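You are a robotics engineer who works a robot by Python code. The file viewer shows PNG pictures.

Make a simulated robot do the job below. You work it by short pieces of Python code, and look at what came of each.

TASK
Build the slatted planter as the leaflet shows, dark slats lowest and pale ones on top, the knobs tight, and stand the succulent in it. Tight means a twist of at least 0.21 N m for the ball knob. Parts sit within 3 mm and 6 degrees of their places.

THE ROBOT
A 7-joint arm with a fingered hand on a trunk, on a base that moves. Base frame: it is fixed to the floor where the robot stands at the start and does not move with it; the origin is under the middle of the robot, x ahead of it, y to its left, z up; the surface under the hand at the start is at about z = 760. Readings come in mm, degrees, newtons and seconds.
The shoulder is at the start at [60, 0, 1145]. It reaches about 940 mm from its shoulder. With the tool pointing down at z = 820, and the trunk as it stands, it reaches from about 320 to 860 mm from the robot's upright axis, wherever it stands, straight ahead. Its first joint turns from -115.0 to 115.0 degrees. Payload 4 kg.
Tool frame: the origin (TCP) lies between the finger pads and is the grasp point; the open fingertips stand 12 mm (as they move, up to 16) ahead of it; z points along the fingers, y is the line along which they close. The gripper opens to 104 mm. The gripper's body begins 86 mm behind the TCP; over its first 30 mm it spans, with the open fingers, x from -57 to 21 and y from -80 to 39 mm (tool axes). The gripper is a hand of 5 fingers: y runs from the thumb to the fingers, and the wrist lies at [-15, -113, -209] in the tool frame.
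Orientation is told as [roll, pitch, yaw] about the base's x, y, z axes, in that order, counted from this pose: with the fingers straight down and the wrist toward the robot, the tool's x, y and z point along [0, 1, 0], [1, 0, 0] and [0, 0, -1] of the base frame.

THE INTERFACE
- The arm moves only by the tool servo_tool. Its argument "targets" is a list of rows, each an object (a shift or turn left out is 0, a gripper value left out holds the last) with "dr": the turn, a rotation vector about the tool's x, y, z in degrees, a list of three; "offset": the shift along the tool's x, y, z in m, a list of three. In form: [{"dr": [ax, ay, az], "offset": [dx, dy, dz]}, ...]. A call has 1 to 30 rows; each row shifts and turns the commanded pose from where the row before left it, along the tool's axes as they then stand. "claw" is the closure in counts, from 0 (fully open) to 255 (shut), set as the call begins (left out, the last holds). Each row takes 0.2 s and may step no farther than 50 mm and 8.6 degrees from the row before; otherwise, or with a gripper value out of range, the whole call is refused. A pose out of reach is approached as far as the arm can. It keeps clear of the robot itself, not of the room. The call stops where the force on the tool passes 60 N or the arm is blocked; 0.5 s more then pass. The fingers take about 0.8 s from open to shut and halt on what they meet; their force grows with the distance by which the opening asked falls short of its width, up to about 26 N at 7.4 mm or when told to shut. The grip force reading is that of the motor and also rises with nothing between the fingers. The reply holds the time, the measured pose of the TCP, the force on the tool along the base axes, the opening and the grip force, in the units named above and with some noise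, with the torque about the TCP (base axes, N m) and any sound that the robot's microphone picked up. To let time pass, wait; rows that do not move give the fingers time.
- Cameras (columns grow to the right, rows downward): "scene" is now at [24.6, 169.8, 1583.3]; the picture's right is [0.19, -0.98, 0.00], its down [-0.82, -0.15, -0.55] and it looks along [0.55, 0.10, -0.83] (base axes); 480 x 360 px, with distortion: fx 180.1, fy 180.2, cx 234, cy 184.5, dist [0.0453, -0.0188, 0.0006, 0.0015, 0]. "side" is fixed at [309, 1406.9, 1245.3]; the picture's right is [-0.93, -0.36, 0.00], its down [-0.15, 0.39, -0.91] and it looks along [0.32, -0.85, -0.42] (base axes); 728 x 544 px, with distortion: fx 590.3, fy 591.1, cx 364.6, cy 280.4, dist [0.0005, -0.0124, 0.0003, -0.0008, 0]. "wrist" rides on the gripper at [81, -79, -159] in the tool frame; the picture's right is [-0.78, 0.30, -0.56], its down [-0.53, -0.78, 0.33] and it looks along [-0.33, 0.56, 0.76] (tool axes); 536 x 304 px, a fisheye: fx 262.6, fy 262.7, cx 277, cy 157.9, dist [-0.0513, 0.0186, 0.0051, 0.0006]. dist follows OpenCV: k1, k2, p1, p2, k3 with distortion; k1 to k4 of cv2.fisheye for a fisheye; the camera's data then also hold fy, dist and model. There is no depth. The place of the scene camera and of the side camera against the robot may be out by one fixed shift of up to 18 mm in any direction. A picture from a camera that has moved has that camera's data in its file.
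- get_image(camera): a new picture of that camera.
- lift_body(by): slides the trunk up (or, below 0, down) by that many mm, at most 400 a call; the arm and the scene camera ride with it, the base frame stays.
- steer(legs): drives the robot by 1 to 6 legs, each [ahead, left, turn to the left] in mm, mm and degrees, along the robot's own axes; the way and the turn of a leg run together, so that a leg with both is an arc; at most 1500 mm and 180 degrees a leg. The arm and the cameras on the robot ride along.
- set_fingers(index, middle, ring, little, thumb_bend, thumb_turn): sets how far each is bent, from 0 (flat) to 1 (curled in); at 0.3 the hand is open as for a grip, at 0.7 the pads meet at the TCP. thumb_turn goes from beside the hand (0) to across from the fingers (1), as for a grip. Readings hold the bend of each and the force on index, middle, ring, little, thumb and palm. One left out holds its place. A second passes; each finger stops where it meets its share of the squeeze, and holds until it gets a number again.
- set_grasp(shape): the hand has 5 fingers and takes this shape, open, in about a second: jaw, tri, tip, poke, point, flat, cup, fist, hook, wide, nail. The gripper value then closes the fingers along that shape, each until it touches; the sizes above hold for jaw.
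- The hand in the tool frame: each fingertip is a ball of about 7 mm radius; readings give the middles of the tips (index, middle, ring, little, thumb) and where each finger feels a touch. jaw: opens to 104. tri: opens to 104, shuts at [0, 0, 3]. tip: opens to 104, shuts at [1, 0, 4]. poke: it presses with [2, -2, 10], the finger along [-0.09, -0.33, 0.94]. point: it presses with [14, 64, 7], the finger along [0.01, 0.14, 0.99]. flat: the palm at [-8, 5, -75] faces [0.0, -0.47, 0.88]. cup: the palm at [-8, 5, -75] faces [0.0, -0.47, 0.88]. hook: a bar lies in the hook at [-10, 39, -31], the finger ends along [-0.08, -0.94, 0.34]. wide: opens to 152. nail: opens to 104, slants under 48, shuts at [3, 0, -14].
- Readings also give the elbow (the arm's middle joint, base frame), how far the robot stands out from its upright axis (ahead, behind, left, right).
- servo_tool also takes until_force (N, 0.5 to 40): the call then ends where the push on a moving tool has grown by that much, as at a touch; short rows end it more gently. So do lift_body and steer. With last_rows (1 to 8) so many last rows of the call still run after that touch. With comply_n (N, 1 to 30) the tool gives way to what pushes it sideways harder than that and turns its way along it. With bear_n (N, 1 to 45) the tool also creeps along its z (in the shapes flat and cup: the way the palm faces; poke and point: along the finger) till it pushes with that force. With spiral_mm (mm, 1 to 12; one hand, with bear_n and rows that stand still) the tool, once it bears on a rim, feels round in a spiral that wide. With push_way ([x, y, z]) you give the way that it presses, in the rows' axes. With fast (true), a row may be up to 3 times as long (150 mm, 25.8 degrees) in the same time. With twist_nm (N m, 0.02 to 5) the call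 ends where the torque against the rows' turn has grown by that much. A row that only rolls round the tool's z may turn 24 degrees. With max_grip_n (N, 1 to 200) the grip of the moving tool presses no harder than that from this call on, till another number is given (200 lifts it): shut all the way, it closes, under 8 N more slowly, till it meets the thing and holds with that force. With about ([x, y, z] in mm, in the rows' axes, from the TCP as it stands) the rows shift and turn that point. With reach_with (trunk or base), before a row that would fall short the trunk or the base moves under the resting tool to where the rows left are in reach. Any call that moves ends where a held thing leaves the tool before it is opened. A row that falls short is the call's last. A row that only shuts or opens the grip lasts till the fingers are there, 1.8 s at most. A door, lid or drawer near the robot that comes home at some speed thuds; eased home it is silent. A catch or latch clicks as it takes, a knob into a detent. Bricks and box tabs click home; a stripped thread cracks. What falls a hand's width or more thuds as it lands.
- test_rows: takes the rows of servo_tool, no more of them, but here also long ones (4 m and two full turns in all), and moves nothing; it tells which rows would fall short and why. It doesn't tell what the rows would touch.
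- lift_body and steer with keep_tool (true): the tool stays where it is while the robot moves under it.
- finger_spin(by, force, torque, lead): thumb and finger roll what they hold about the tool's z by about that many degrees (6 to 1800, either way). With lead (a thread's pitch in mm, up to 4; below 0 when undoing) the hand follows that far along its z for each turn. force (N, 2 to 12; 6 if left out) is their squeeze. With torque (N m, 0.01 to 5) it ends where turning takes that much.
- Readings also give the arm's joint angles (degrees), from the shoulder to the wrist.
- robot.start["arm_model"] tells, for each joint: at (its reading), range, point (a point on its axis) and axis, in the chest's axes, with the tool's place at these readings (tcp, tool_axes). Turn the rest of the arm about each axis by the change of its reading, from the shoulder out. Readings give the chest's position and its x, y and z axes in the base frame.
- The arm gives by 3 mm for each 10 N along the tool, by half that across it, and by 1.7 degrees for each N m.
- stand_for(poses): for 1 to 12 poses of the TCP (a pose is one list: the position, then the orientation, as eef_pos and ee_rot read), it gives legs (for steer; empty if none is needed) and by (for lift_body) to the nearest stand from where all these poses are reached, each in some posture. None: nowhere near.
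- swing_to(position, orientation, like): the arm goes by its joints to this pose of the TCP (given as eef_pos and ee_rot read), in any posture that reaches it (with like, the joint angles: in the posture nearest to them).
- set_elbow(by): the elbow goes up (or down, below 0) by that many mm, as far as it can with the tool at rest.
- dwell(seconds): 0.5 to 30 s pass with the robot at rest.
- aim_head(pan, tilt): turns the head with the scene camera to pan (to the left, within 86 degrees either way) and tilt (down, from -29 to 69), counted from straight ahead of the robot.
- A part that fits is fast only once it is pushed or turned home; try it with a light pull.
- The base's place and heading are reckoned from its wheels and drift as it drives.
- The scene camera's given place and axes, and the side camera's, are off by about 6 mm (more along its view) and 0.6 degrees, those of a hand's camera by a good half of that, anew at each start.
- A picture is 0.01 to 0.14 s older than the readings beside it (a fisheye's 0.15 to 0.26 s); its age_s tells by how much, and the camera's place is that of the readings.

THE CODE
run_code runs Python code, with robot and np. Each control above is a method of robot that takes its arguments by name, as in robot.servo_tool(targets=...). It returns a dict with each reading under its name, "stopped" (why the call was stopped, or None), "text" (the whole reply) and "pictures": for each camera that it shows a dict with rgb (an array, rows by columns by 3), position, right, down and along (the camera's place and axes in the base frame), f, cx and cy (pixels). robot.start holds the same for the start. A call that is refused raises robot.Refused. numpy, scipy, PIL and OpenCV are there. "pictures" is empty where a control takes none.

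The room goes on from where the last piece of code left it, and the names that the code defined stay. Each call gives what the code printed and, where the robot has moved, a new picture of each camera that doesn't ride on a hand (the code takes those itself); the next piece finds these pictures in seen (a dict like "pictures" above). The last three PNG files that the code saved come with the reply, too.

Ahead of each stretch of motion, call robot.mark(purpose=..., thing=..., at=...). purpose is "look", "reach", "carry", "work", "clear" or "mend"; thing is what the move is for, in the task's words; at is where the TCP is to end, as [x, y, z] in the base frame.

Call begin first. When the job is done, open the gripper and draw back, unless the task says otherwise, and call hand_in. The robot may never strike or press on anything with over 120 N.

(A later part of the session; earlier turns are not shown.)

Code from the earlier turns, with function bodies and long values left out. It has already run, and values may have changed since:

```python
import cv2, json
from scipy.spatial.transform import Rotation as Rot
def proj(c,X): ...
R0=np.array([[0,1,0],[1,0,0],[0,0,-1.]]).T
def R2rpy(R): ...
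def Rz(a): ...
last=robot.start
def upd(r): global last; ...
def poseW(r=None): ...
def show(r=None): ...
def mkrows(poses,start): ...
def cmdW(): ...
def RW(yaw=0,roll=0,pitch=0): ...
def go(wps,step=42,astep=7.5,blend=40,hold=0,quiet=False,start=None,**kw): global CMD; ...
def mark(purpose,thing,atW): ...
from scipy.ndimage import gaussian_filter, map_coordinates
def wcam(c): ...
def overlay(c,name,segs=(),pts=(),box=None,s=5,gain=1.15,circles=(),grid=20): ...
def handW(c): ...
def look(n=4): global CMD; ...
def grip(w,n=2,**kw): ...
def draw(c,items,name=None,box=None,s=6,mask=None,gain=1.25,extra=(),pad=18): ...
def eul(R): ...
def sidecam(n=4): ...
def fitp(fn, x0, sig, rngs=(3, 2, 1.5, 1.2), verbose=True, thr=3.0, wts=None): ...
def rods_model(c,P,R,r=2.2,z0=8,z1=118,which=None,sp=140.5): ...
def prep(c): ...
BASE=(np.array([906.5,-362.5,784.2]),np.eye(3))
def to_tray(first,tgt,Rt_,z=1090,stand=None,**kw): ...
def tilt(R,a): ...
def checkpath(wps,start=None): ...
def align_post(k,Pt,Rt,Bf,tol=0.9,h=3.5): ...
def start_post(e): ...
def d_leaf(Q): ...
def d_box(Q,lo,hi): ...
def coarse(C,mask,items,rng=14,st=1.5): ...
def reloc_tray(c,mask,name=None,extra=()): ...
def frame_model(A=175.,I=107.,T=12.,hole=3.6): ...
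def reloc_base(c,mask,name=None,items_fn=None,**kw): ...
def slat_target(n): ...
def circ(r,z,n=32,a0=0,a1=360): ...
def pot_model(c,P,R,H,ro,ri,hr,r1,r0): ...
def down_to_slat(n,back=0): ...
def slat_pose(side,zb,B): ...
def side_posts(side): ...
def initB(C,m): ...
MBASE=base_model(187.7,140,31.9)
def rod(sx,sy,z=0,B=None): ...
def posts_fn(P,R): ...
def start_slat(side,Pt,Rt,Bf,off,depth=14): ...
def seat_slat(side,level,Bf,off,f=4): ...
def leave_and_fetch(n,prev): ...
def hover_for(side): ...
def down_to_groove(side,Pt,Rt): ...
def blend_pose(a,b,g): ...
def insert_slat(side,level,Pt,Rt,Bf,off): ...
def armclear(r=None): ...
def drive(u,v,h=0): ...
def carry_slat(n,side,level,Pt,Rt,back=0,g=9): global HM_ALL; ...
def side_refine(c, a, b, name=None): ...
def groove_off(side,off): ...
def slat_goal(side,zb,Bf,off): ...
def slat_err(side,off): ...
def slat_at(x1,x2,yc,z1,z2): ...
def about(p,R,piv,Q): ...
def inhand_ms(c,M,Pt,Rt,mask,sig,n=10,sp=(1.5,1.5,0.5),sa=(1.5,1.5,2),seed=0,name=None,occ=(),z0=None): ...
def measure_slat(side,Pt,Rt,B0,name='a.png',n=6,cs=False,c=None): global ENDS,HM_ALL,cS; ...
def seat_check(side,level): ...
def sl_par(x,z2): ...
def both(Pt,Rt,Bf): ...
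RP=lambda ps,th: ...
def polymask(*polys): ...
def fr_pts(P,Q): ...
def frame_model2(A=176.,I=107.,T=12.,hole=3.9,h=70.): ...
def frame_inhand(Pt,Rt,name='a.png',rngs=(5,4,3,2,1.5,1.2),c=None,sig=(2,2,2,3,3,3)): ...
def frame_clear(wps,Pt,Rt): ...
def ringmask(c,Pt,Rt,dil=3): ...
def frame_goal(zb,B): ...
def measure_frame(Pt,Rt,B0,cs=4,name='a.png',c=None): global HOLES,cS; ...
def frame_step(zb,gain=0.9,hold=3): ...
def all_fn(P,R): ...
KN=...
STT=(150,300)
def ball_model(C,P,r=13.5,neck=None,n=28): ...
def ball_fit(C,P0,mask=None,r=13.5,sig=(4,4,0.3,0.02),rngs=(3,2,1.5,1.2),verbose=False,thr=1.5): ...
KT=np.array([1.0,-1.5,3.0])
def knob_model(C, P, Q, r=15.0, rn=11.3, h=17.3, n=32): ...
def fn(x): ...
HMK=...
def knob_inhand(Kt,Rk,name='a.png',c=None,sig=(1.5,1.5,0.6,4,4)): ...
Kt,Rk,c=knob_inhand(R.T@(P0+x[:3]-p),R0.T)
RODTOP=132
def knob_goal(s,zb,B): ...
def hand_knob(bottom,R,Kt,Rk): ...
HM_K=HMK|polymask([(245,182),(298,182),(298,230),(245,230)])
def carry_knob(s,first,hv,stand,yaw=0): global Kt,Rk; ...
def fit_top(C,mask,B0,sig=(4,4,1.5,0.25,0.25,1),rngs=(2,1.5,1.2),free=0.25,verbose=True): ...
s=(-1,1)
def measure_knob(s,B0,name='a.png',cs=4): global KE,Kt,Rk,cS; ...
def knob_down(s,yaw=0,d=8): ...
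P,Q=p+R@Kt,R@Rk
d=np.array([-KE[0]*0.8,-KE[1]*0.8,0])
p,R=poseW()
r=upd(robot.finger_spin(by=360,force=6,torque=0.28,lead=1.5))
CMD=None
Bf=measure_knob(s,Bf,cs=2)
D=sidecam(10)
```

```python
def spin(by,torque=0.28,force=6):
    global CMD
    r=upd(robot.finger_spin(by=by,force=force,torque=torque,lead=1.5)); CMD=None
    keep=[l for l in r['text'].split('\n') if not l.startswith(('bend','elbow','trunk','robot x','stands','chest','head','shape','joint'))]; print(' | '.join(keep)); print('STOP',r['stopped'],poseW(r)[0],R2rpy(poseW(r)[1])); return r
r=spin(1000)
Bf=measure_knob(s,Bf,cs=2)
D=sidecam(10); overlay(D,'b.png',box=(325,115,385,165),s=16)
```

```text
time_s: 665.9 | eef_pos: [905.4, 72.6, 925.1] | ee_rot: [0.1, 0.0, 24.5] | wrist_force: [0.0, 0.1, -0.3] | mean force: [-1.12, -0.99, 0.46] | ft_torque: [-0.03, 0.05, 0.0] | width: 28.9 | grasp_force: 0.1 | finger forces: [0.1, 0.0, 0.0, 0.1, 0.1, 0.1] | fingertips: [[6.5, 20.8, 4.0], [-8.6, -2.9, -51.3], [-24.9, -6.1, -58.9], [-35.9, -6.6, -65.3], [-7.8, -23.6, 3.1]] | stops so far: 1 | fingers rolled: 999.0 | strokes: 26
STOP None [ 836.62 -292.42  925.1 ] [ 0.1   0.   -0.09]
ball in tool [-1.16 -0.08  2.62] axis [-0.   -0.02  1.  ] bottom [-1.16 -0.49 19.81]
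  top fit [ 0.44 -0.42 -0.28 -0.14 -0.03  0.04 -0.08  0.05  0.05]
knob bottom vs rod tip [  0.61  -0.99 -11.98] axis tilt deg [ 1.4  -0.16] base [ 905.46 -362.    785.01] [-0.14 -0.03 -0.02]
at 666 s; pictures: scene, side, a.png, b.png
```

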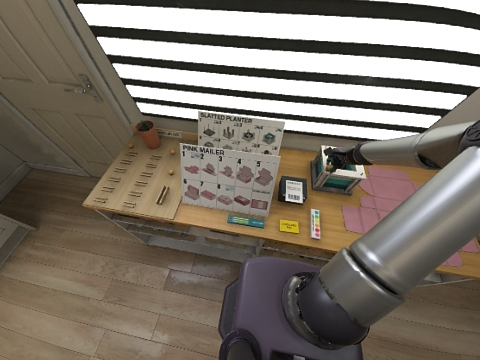

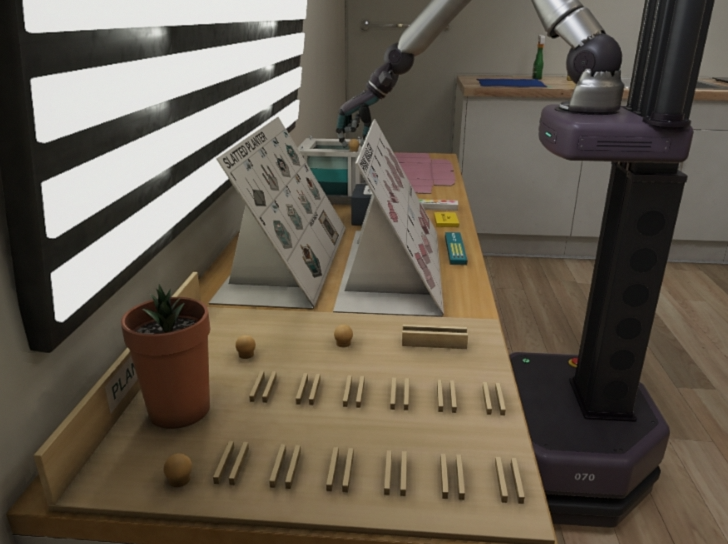

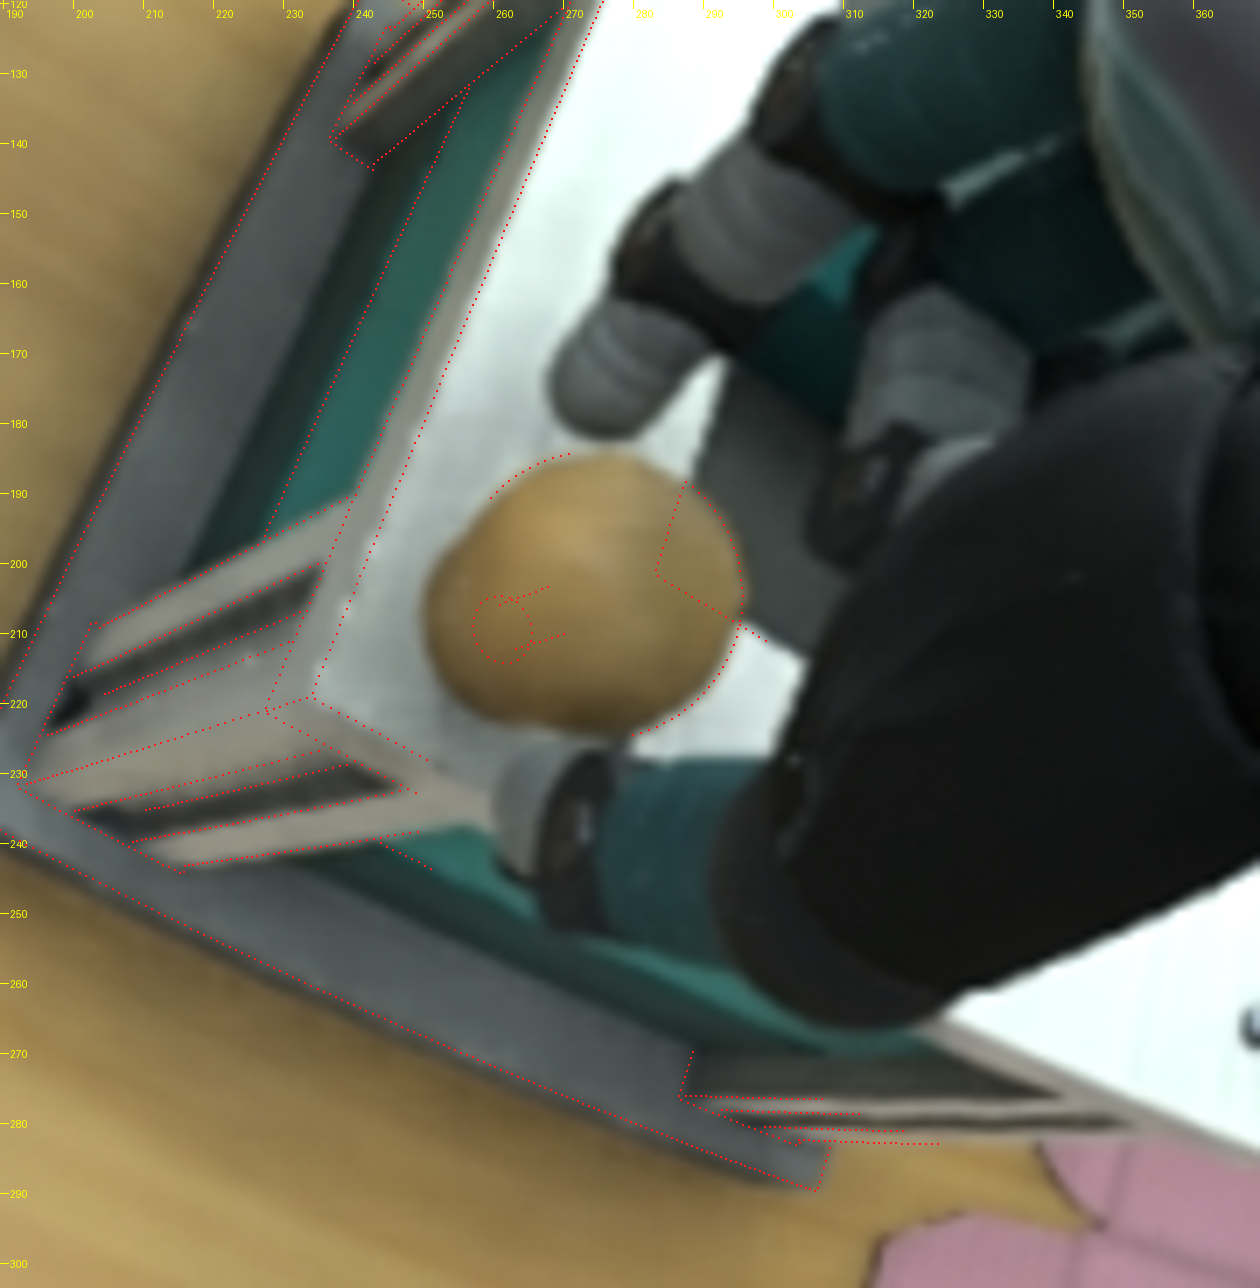

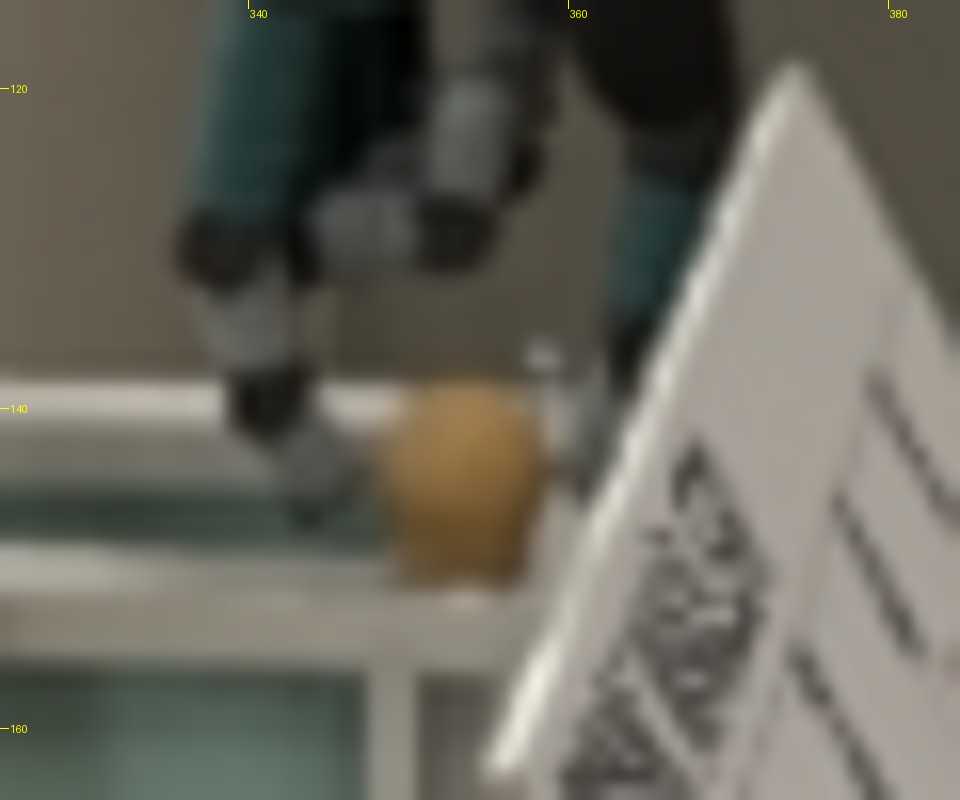

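```python
def spin(by,torque=0.28,force=6,lead=1.0):
    global CMD
    r=upd(robot.finger_spin(by=by,force=force,torque=torque,lead=lead)); CMD=None
    keep=[l for l in r['text'].split('\n') if not l.startswith(('bend','elbow','trunk','robot x','stands','chest','head','shape','joint'))]; print(' | '.join(keep)); print('STOP',r['stopped'],poseW(r)[0],R2rpy(poseW(r)[1])); return r
r=spin(360,force=8)
Bf=measure_knob(s,Bf,cs=2)
D=sidecam(10); overlay(D,'b.png',box=(325,115,385,165),s=16)
```

```text
time_s: 743.4 | eef_pos: [911.0, 53.8, 921.7] | ee_rot: [0.8, -0.6, -87.4] | wrist_force: [0.1, -0.2, 0.6] | mean force: [0.38, -0.07, -0.94] | ft_torque: [-0.01, 0.01, -0.01] | width: 80.7 | grasp_force: 0.1 | finger forces: [0.0, 0.0, 0.0, 0.0, 0.0, 0.0] | fingertips: [[0.4, 48.0, 3.8], [-8.5, -3.0, -48.4], [-24.7, -7.3, -56.1], [-36.3, -7.6, -61.7], [-0.1, -48.2, 1.4]] | stops so far: 1 | fingers rolled: 360.0 | strokes: 10
STOP None [ 833.89 -311.84  921.7 ] [   0.8    -0.6  -111.99]
ball in tool [-1.11 -0.14  2.62] axis [-0.   -0.03  1.  ] bottom [-1.16 -0.59 19.81]
  top fit [-0.33 -1.33 -0.52 -0.05 -0.09  0.04 -0.    0.07 -0.25]
knob bottom vs rod tip [ -2.84 -17.24 -14.6 ] axis tilt deg [-0.98 -0.54] base [ 905.13 -365.33  784.49] [-0.05 -0.09  0.02]
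at 743 s; pictures: scene, side, a.png, b.png
```

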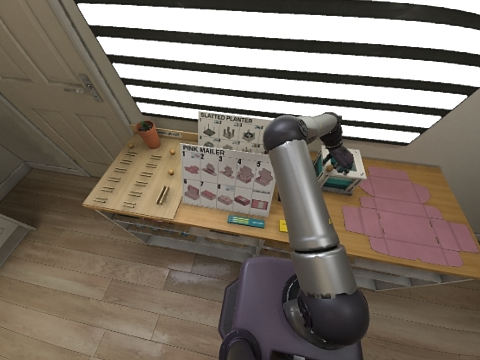

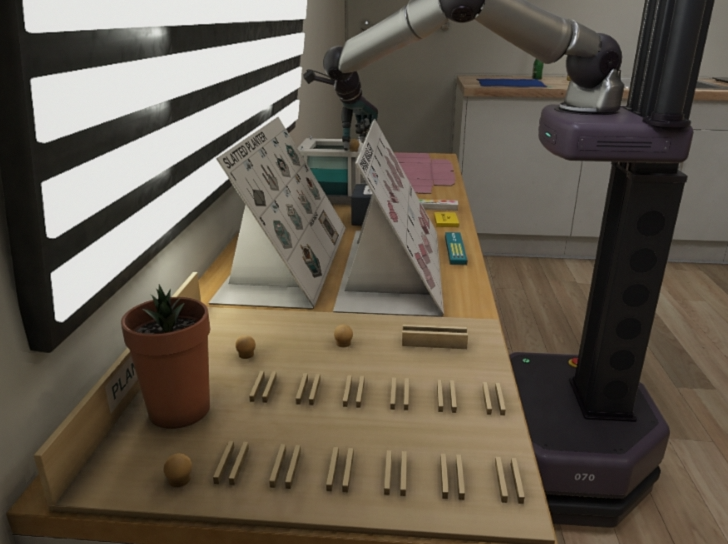

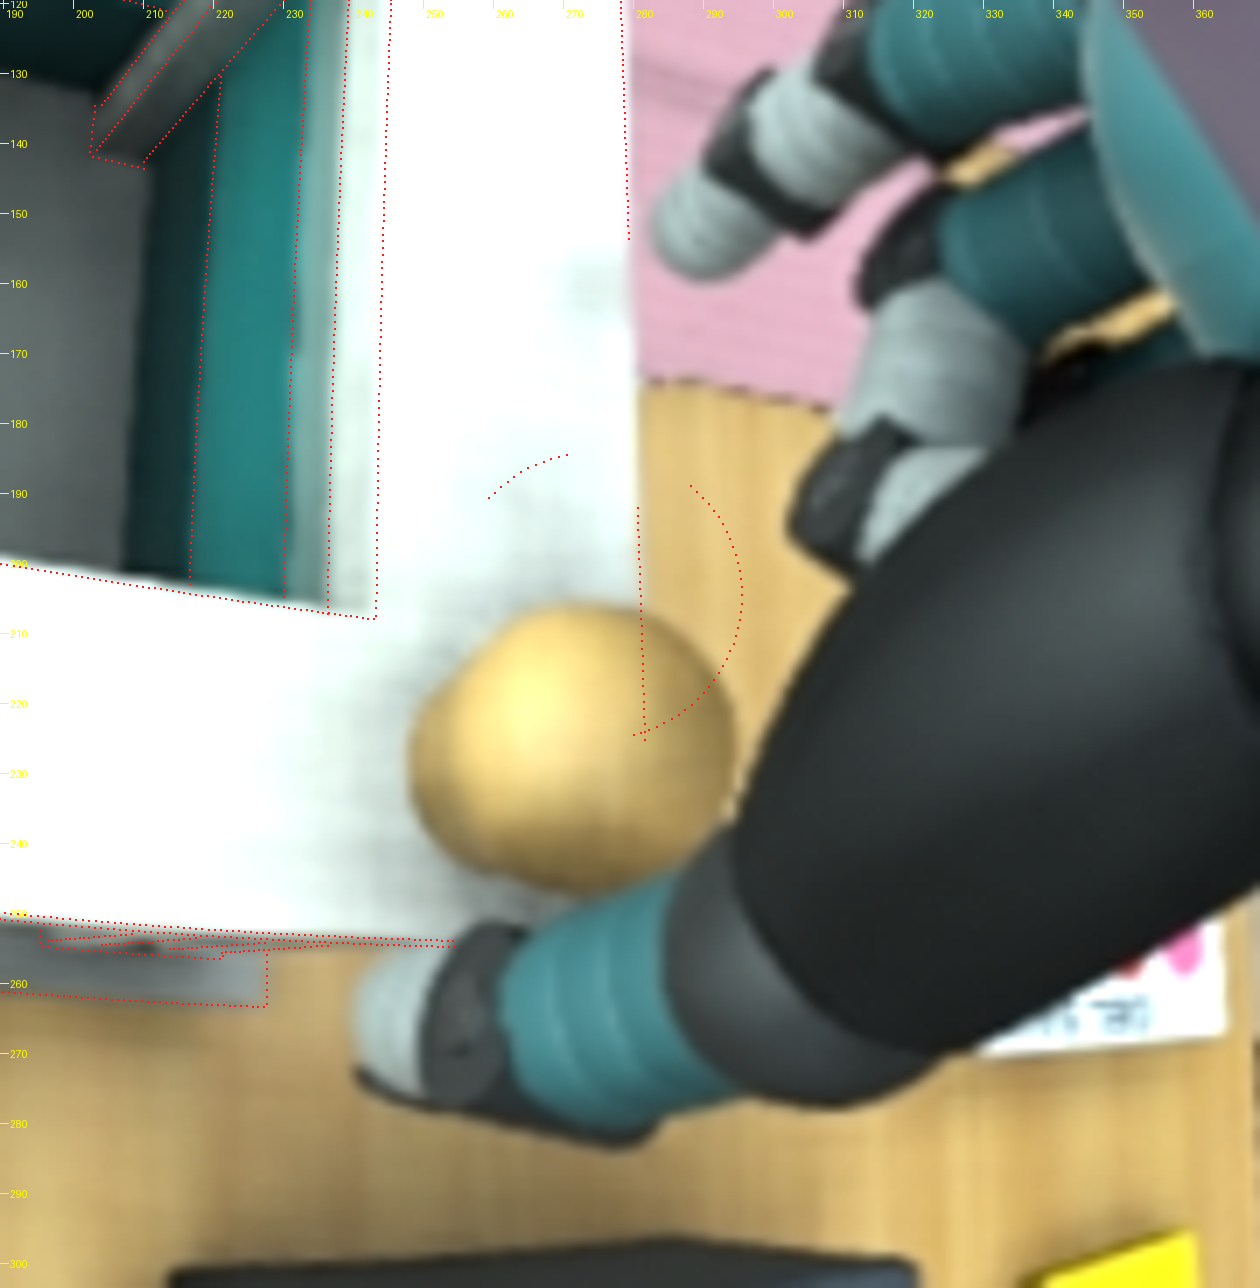

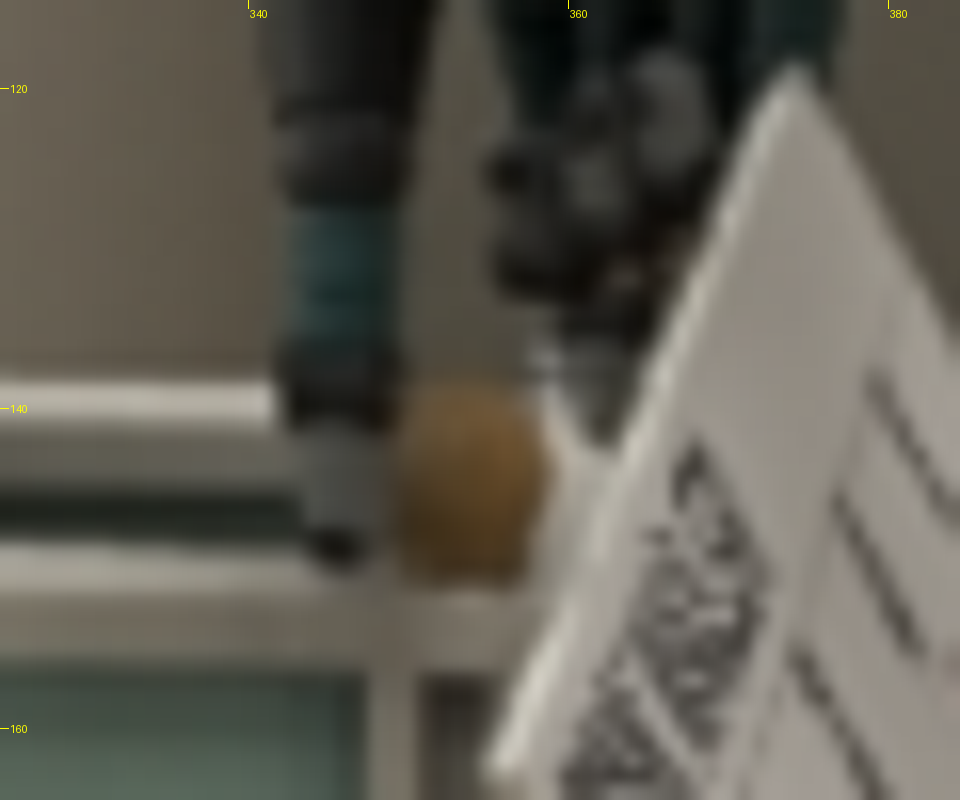

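```python
print(r['text']); print([k for k in r.keys()]); armclear(r)
c=look(10); C=prep(wcam(c)); p,R=handW(c)
HMW=polymask([(280,150),(292,125),(310,108),(345,97),(400,105),(536,170),(536,304),(400,304),(330,285),(280,288),(238,278),(236,255),(256,248),(283,240),(296,228),(300,185),(300,162),(285,163)])|polymask([(245,202),(298,202),(298,250),(245,250)])
Bf=fit_top(C,HMW,Bf); print(Bf[0],eul(Bf[1]))
P0=rod(-1,1,121.1+17.2,Bf)
def fn(x):
    P=P0+x[:3]; Q=Rot.from_rotvec([x[3],x[4],0],degrees=True).as_matrix(); return [(C,polymask([(280,245),(296,228),(310,228),(310,260),(270,260)]),[(knob_model(C,P,Q,14.93,11.3,17.2),P,Q)])]
x=fitp(fn,np.zeros(5),[2,2,0.3,3,3],rngs=(3,2,1.5,1.2),thr=1.5)
draw(C,[(MBASE,*Bf)]+all_fn(*Bf)+fn(x)[0][2],'a.png',box=(60,20,400,304),s=4)
```

```text
time_s: 743.4
eef_pos: [911.0, 53.8, 921.7]
ee_rot: [0.8, -0.6, -87.4]
wrist_force: [0.1, -0.2, 0.6]
mean force: [0.38, -0.07, -0.94]
ft_torque: [-0.01, 0.01, -0.01]
width: 80.7
grasp_force: 0.1
shape: tip
bend: [0.39, 0.93, 0.95, 0.96, 0.39, 0.98]
finger forces: [0.0, 0.0, 0.0, 0.0, 0.0, 0.0]
fingertips: [[0.4, 48.0, 3.8], [-8.5, -3.0, -48.4], [-24.7, -7.3, -56.1], [-36.3, -7.6, -61.7], [-0.1, -48.2, 1.4]]
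joint angles: [-22.4, 68.6, -53.2, 70.2, 13.0, 64.0, 97.3]
elbow: [570.6, 216.7, 1274.2]
trunk travel left (down, up): [-724.0, 266.0]
robot x, y, heading: [290.3, -48.9, 24.7]
stands out: [685.0, 276.0, 276.0, 276.0]
chest position: [293.0, -47.9, 1143.8]
chest axes: [[0.9096, 0.4155, -0.0021], [-0.4155, 0.9096, -0.0008], [0.0016, 0.0016, 1.0]]
head pan, tilt: [10.7, 56.2]
stops so far: 1
fingers rolled: 360.0
strokes: 10
['stopped', 'text', 'time_s', 'eef_pos', 'ee_rot', 'wrist_force', 'mean force', 'ft_torque', 'width', 'grasp_force', 'shape', 'bend', 'finger forces', 'fingertips', 'joint angles', 'elbow', 'trunk travel left (down, up)', 'robot x, y, heading', 'stands out', 'chest position', 'chest axes', 'head pan, tilt', 'stops so far', 'fingers rolled', 'strokes', 'pictures']
  elbow [ 592.13  -22.08 1274.2 ] forearm axis to leaflets 169 163 joints [-22.4, 68.6, -53.2, 70.2, 13.0, 64.0, 97.3]
  top fit [ 0.02 -0.06 -0.04 -0.04 -0.01 -0.02  0.04  0.08 -0.28]
[ 905.15 -365.39  784.45] [-0.09 -0.11  0.  ]
  fitp n 26 med|r| 0.14 
   x  [ 0.77 -0.39 -0.03  0.06  0.19] 
   sd [0.32 0.18 0.29 1.37 1.43]
at 743 s; pictures: a.png
```

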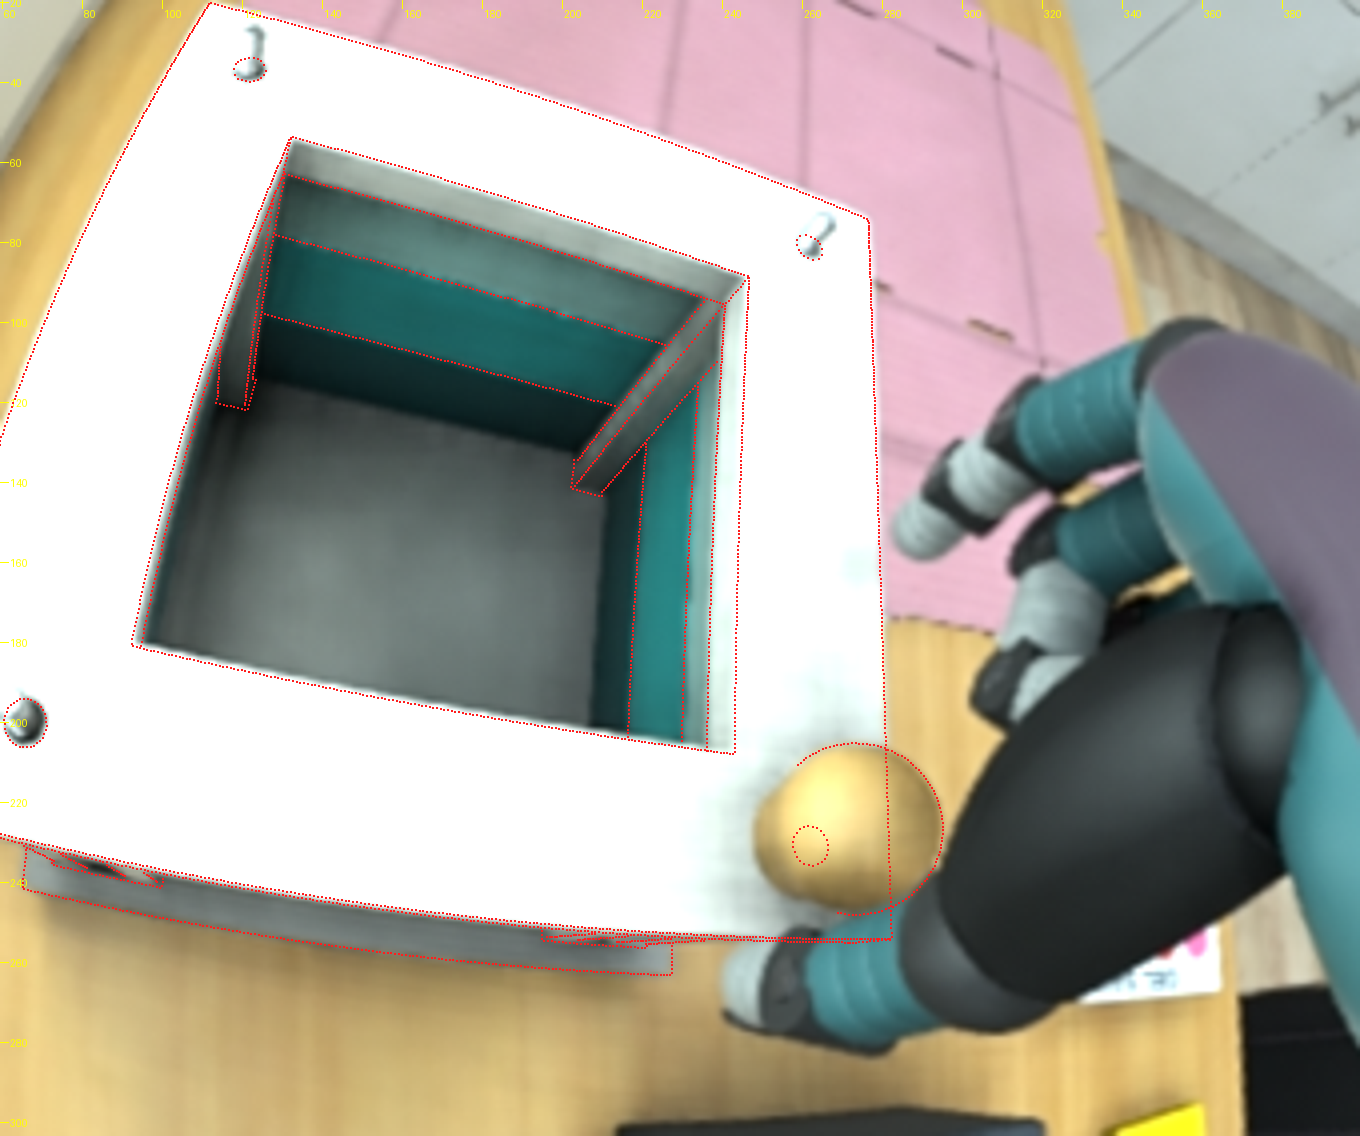

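```python
Pk=rod(-1,1,121.1+17.2,Bf); R1=RW(-45); KG=np.array([0.3,-1.0,2.5]); t=Pk-R1@KG; mark('mend','ball knob',t)
Rm=RW(-100); r=go([(Pk-Rm@KG,Rm),(t,R1)],step=12,astep=7,blend=3,hold=2)
def knob_open_fit(name='a.png',box=(200,130,360,290)):
    c=look(8); C=prep(wcam(c)); p,R=handW(c)
    return c,C,p,R
c,C,p,R=knob_open_fit()
HMO=polymask([(280,150),(292,125),(310,108),(345,97),(400,105),(536,170),(536,304),(400,304),(330,285),(280,288),(238,278),(236,255),(256,248),(283,240),(296,228),(300,185),(300,162),(285,163)])
Bf=fit_top(C,HMO|polymask([(245,182),(298,182),(298,230),(245,230)]),Bf,rngs=(4,3,2,1.5,1.2)); print(Bf[0],eul(Bf[1]),'ball in tool',R.T@(rod(-1,1,138.3,Bf)-p))
Pk=rod(-1,1,138.3,Bf); draw(C,[(MBASE,*Bf),(knob_model(C,Pk,np.eye(3),14.93,11.3,17.2),Pk,np.eye(3))]+all_fn(*Bf),'a.png',box=(140,80,380,304),s=5)
```

```text
t 746.1 W [ 834.56 -294.99  925.7 ] [ -0.2    0.2  -45.29] F [ 0.27  0.1  -0.9 ] T [-0.    0.02  0.  ] w 80.7 g 0.1 ff [0.1, 0.1, 0.0, 0.0, 0.0, 0.1] STOP None
    ['mean force: [0.22, 0.08, -0.21]', "joints allow a turn about the tool's z of: [150.0, -210.0]", 'stops so far: 1']
  top fit [ 1.36  3.32  0.23 -0.06  0.09  0.53  0.04  0.01 -0.19]
[ 906.51 -362.06  784.69] [-0.15 -0.01  0.54] ball in tool [ 1.31 -1.88  2.6 ]
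at 746 s; pictures: scene, side, a.png
```

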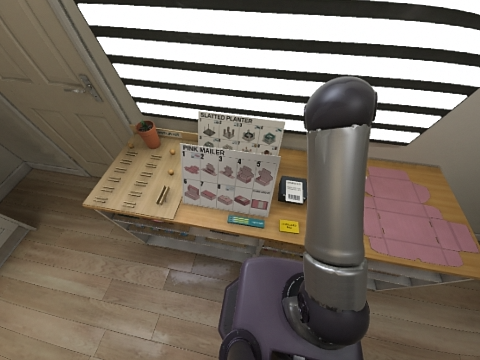

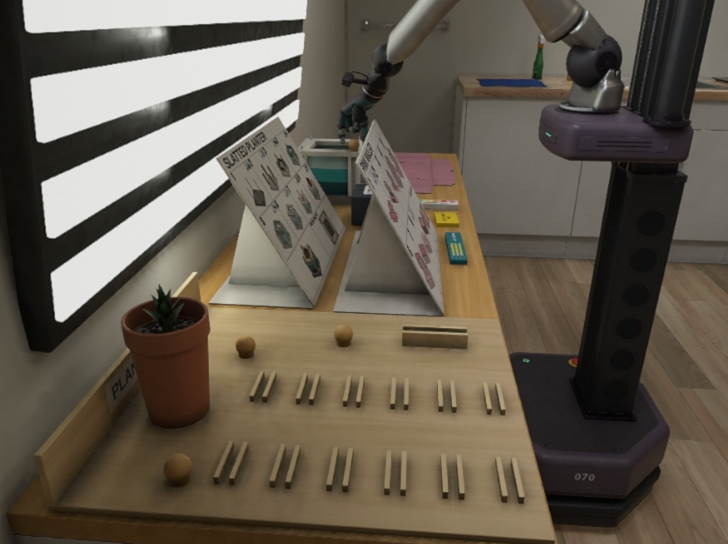

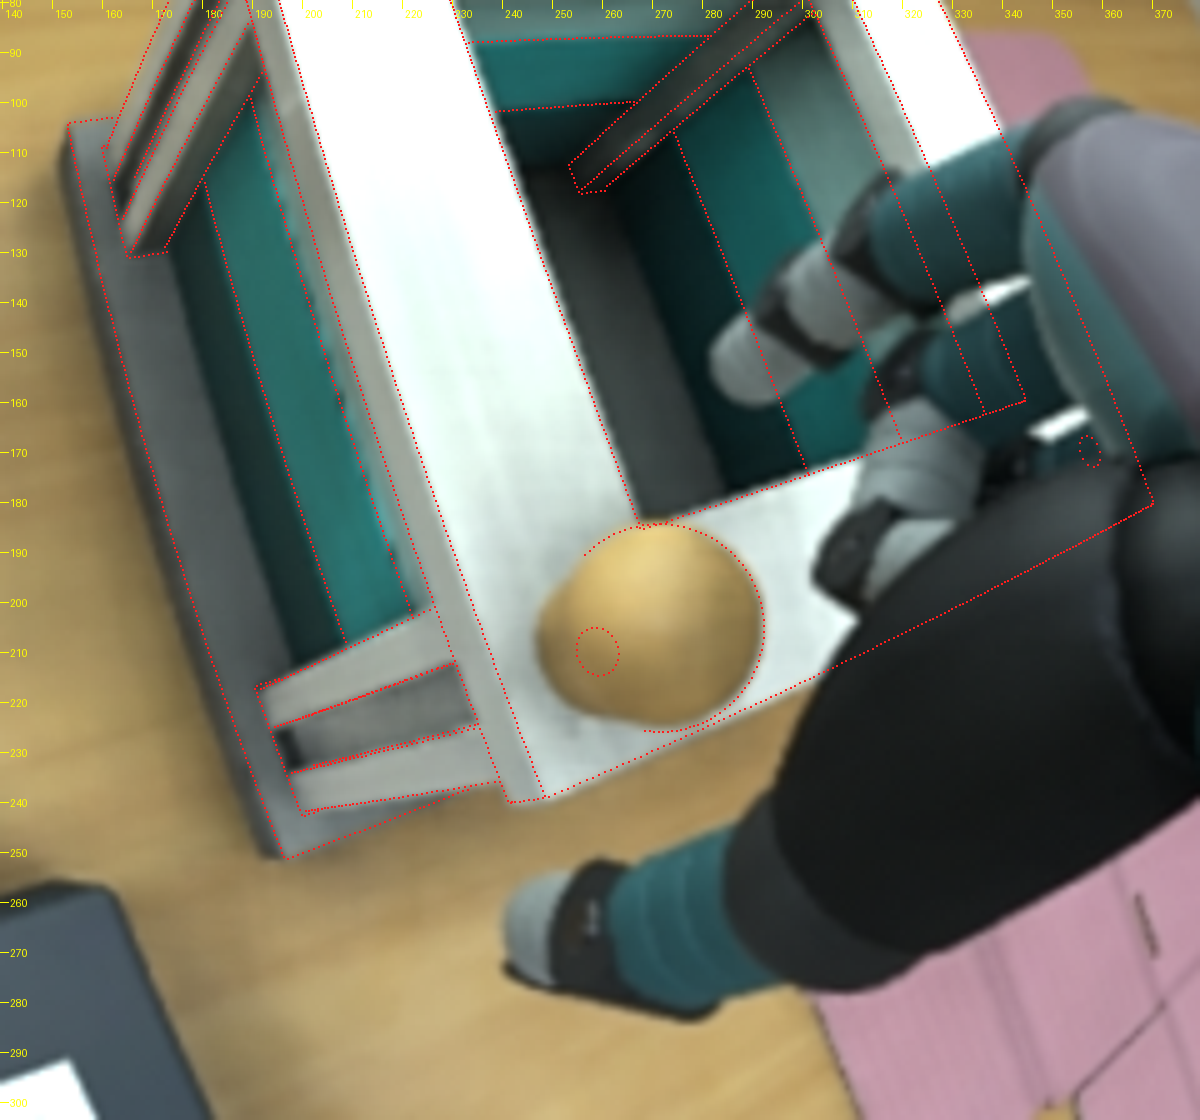

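```python
r=grip(None,2,max_grip_n=200); print(r['fingertips'])
def torque_now(n=1):
    return np.array(last['ft_torque'])
def wrist_turn(Pk,deg,tw,st=3.0,hold=0):
    p,R=cmdW(); n=int(np.ceil(deg/st)); ps=[(Pk+Rz(-deg*(i+1)/n)@(p-Pk),Rz(-deg*(i+1)/n)@R) for i in range(n)]; ps+=[ps[-1]]*hold
    global CMD
    r=upd(robot.servo_tool(targets=mkrows(ps,(p,R)),twist_nm=tw)); CMD=None; show(r); print(r['fingertips']); return r
r=wrist_turn(Pk,30,0.25,hold=1)
c=look(6); overlay(wcam(c),'a.png',box=(200,130,360,290),s=7)
```

```text
t 749.2 W [ 836.11 -294.49  925.9 ] [ -0.2    0.1  -45.29] F [ 0.77 -0.24  1.  ] T [-0.   -0.03  0.08] w 18.5 g 14.5 ff [17.6, 0.0, 0.0, 0.0, 16.5, 0.0] STOP None
    ['mean force: [0.47, -0.19, 0.32]', 'touch: [[-1.8, 12.7, 5.7], -, -, -, [0.5, -16.1, 3.3]]', "joints allow a turn about the tool's z of: [150.0, -210.0]", 'stops so far: 1']
[[-0.2, 16.2, 3.8], [-9.0, -2.8, -52.7], [-25.0, -7.0, -60.7], [-36.1, -7.3, -67.3], [-1.0, -19.0, 2.3]]
t 752.4 W [ 835.98 -294.77  926.4 ] [  0.1   -0.1  -64.19] F [ 1.96 -2.44  0.2 ] T [-0.01  0.    0.34] w 17.0 g 26.2 ff [27.8, 0.0, 0.1, 0.1, 25.7, 0.1] STOP stopped in row 8: the torque grew by the amount asked; the commanded pose is now the measured one
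    ['touch: [[-1.2, 12.7, 4.4], -, -, -, [0.2, -16.3, 3.3]]', "joints allow a turn about the tool's z of: [130.0, -230.0]", 'stops so far: 1', 'stopped in row 8: the torque grew by the amount asked; the commanded pose is now the measured one']
[[-0.2, 16.2, 3.8], [-7.0, -1.7, -59.1], [-24.7, -3.7, -65.4], [-37.0, -5.1, -69.5], [-1.0, -19.0, 2.3]]
at 752 s; pictures: scene, side, a.png
```

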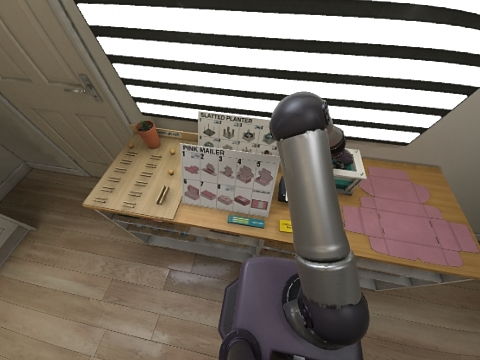

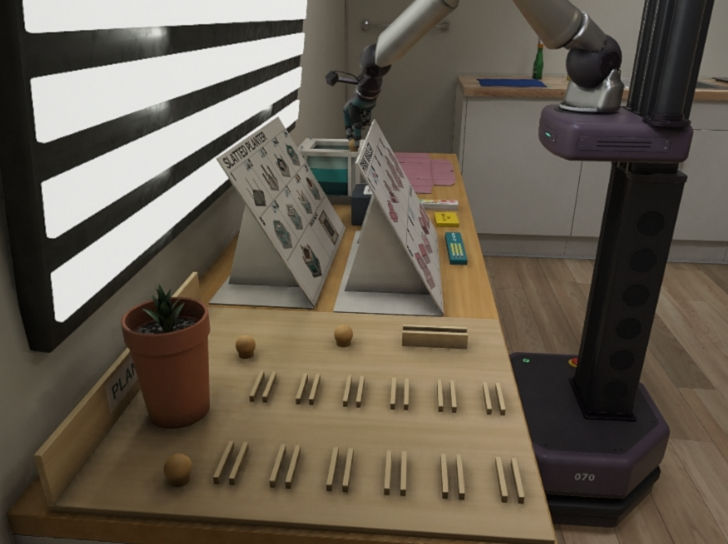

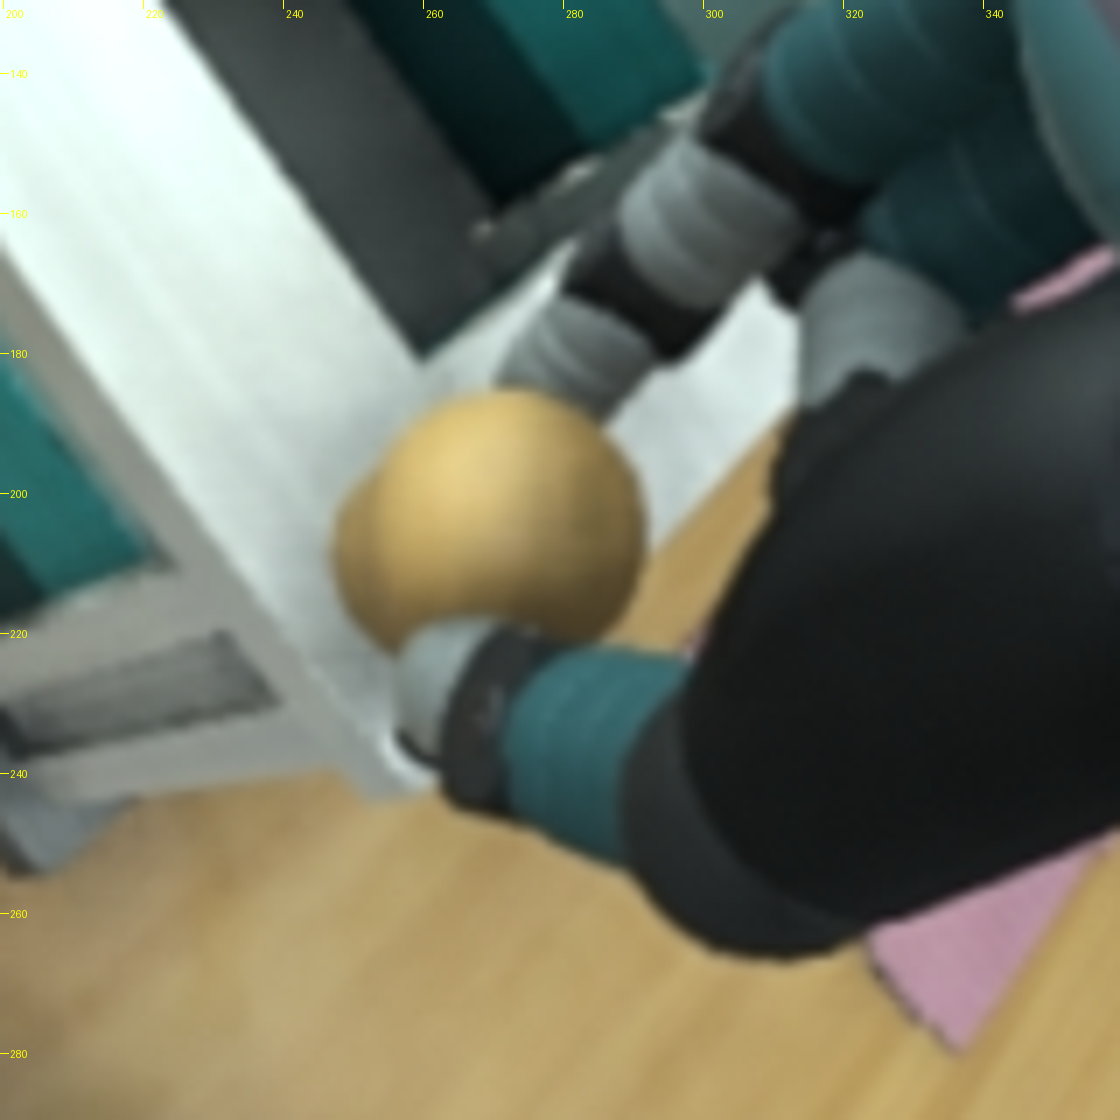

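```python
KON=[(-1,1)]
def knobs_mask(C,B):
    m=np.zeros((304,536),np.uint8)
    for sx,sy in KON:
        for z,rr in ((138.3,16.5),(126,13)):
            q=rod(sx,sy,z,B); uv=proj(C,q)[0]; cv2.circle(m,(int(round(uv[0])),int(round(uv[1]))),int(rr*1.08*C['f']/np.linalg.norm(q-C['position']))+3,1,-1)
    return m>0
def fetch_knob(k,stand,prev='ball knob'):
    global STT
    p,R=cmdW(); mark('clear',prev,[p[0],p[1],975]); grip(43,2,max_grip_n=9); p,R=cmdW()
    mark('reach','ball knob',KN[k]-RW(0)@KT); STT=stand; hv=np.array([min(KN[k][0]+10,880),KN[k][1]-10]); yaw=R2rpy(R)[2]
    first=[([p[0],p[1],975],R),([min(p[0],880)*0.7+0.3*hv[0],-200,1080],RW(yaw*0.3))]; assert checkpath(first)>12
    r=to_tray(first,hv,RW(0),z=1085); assert not r['stopped']; armclear()
    c=look(8); C=prep(wcam(c)); best=None
    for du in np.arange(-21,22,3.):
        for dv in np.arange(-21,22,3.):
            P=KN[k]+[du,dv,0.3]; uv=proj(C,P)[0]; rp=14.93*C['f']/np.linalg.norm(P-C['position']); t=np.linspace(0,2*np.pi,24,endpoint=False); dirs=np.c_[np.cos(t),np.sin(t)]
            f=lambda q:np.stack([map_coordinates(ch,[q[:,1],q[:,0]],order=1) for ch in C['sm']],1)
            a,b=f(uv+dirs*(rp-2)),f(uv+dirs*(rp+2)); sat=lambda v:(v[:,0]-v[:,2])/(v.sum(1)+10)
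            sc=np.clip(sat(a)-sat(b),-0.06,0.06).mean()
            if best is None or sc>best[0]: best=(sc,P)
    P,_=ball_fit(C,best[1],r=14.93,sig=(3,3,0.05,0.02),rngs=(2.5,2,1.5,1.2)); print(k,P,P-KN[k],round(best[0],3))
    draw(C,[(ball_model(C,P,14.93),P,np.eye(3))],'b.png',pad=45,s=6)
    return P
KT=np.array([0.3,-1.0,3.0])
K=fetch_knob('k2',(225,300))
```

```text
t 754.1 W [ 835.88 -294.5   926.4 ] [  0.3   -0.1  -64.59] F [-0.21  0.75 -0.4 ] T [-0.   -0.01 -0.02] w 44.7 g 0.0 ff [0.0, 0.1, 0.1, 0.0, 0.1, 0.0] STOP None
    ['mean force: [0.6, -0.29, -0.03]', "joints allow a turn about the tool's z of: [130.0, -230.0]", 'stops so far: 1']
t 758.0 W [ 789.49   23.76 1087.8 ] [ 0.1   0.2  -0.49] F [-0.27  0.12  0.1 ] T [-0.01 -0.02  0.03] w 44.7 g 0.0 ff [0.0, 0.0, 0.0, 0.0, 0.0, 0.1] STOP None
    ["joints allow a turn about the tool's z of: [130.0, -170.0]", 'stops so far: 1']
leg [ -1.3 447.   -0.1] rob [228.54 295.37   0.31]
t 761.1 W [ 786.8   468.28 1086.8 ] [ 0.1   0.1  -0.09] F [ 0.69 -0.65 -0.1 ] T [-0.   -0.01  0.02] w 44.7 g 0.0 ff [0.1, 0.0, 0.0, 0.0, 0.0, 0.0] STOP None
    ['stops so far: 1']
  elbow [ 379.99  373.77 1473.3 ] forearm axis to leaflets 285 337 joints [-39.8, 20.3, -21.9, 101.4, -12.5, 25.5, 31.5]
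k2 [771.8  481.55 787.5 ] [-4.2   1.55  0.3 ] 0.06
at 762 s; pictures: scene, side, b.png
```

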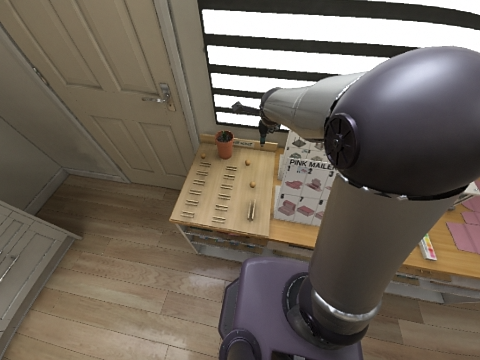

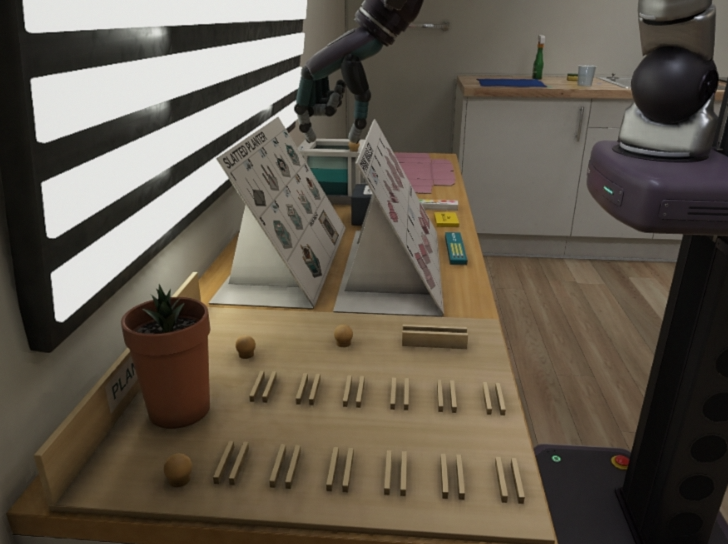

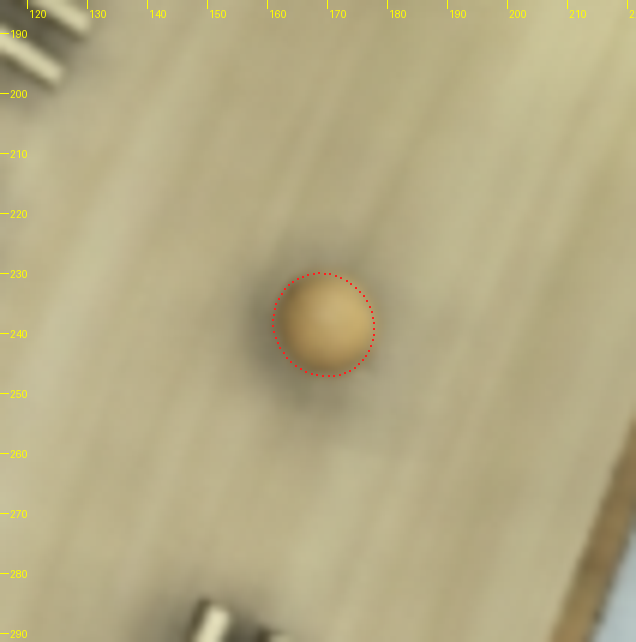

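```python
HMOP=polymask([(272,168),(285,146),(300,120),(345,97),(400,105),(536,170),(536,304),(400,304),(330,285),(285,275),(250,260),(247,240),(254,227),(266,226),(280,232),(296,230),(300,205),(300,182),(285,183),(275,180)])
def down_to_knob(K,back=0):
    R=RW(0); tg=K-R@KT; mark('reach','ball knob',tg)
    r=go([(tg+[-back,0,130],R),(tg+[0,0,32],R),(tg,R)],step=40,blend=18,hold=2); assert not r['stopped']; armclear()
    return knob_seen(K)
def knob_seen(K):
    c=look(8); C=prep(wcam(c)); p,R=handW(c); P0=np.array([K[0],K[1],787.5]); P0[:2]=(p+R@KT)[:2]
    d=coarse(C,HMOP,[(knob_model(C,P0,np.eye(3),14.93,11.3,17.2),P0,np.eye(3))],rng=6,st=0.75); P0=P0+np.r_[d,0]
    def fn(x): P=P0+x; return [(C,HMOP,[(knob_model(C,P,np.eye(3),14.93,11.3,17.2),P,np.eye(3))])]
    x=fitp(fn,np.zeros(3),[2,2,0.3],rngs=(2,1.5,1.2),thr=1.5,verbose=False); P=P0+x; a=R.T@(P-p); print('ball',P,'in tool',a)
    draw(C,fn(x)[0][2],'a.png',box=(235,160,315,250),s=10); return a
Kt=down_to_knob(K); Rk=R0.T
```

```text
t 764.4 W [771.96 480.79 788.7 ] [ 0.1   0.   -0.19] F [ 0.06 -0.58  0.7 ] T [ 0.   -0.02 -0.01] w 44.7 g 0.0 ff [0.0, 0.0, 0.0, 0.0, 0.1, 0.1] STOP None
    ['mean force: [0.21, 0.07, -0.25]', "joints allow a turn about the tool's z of: [170.0, -360.0]", 'stops so far: 1']
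  elbow [ 500.57  518.08 1305.5 ] forearm axis to leaflets 109 221 joints [-46.3, 62.2, -26.8, 103.6, -4.4, -13.3, 44.5]
ball [772.89 479.59 787.52] in tool [0.08 0.29 2.84]
at 764 s; pictures: scene, side, a.png
```

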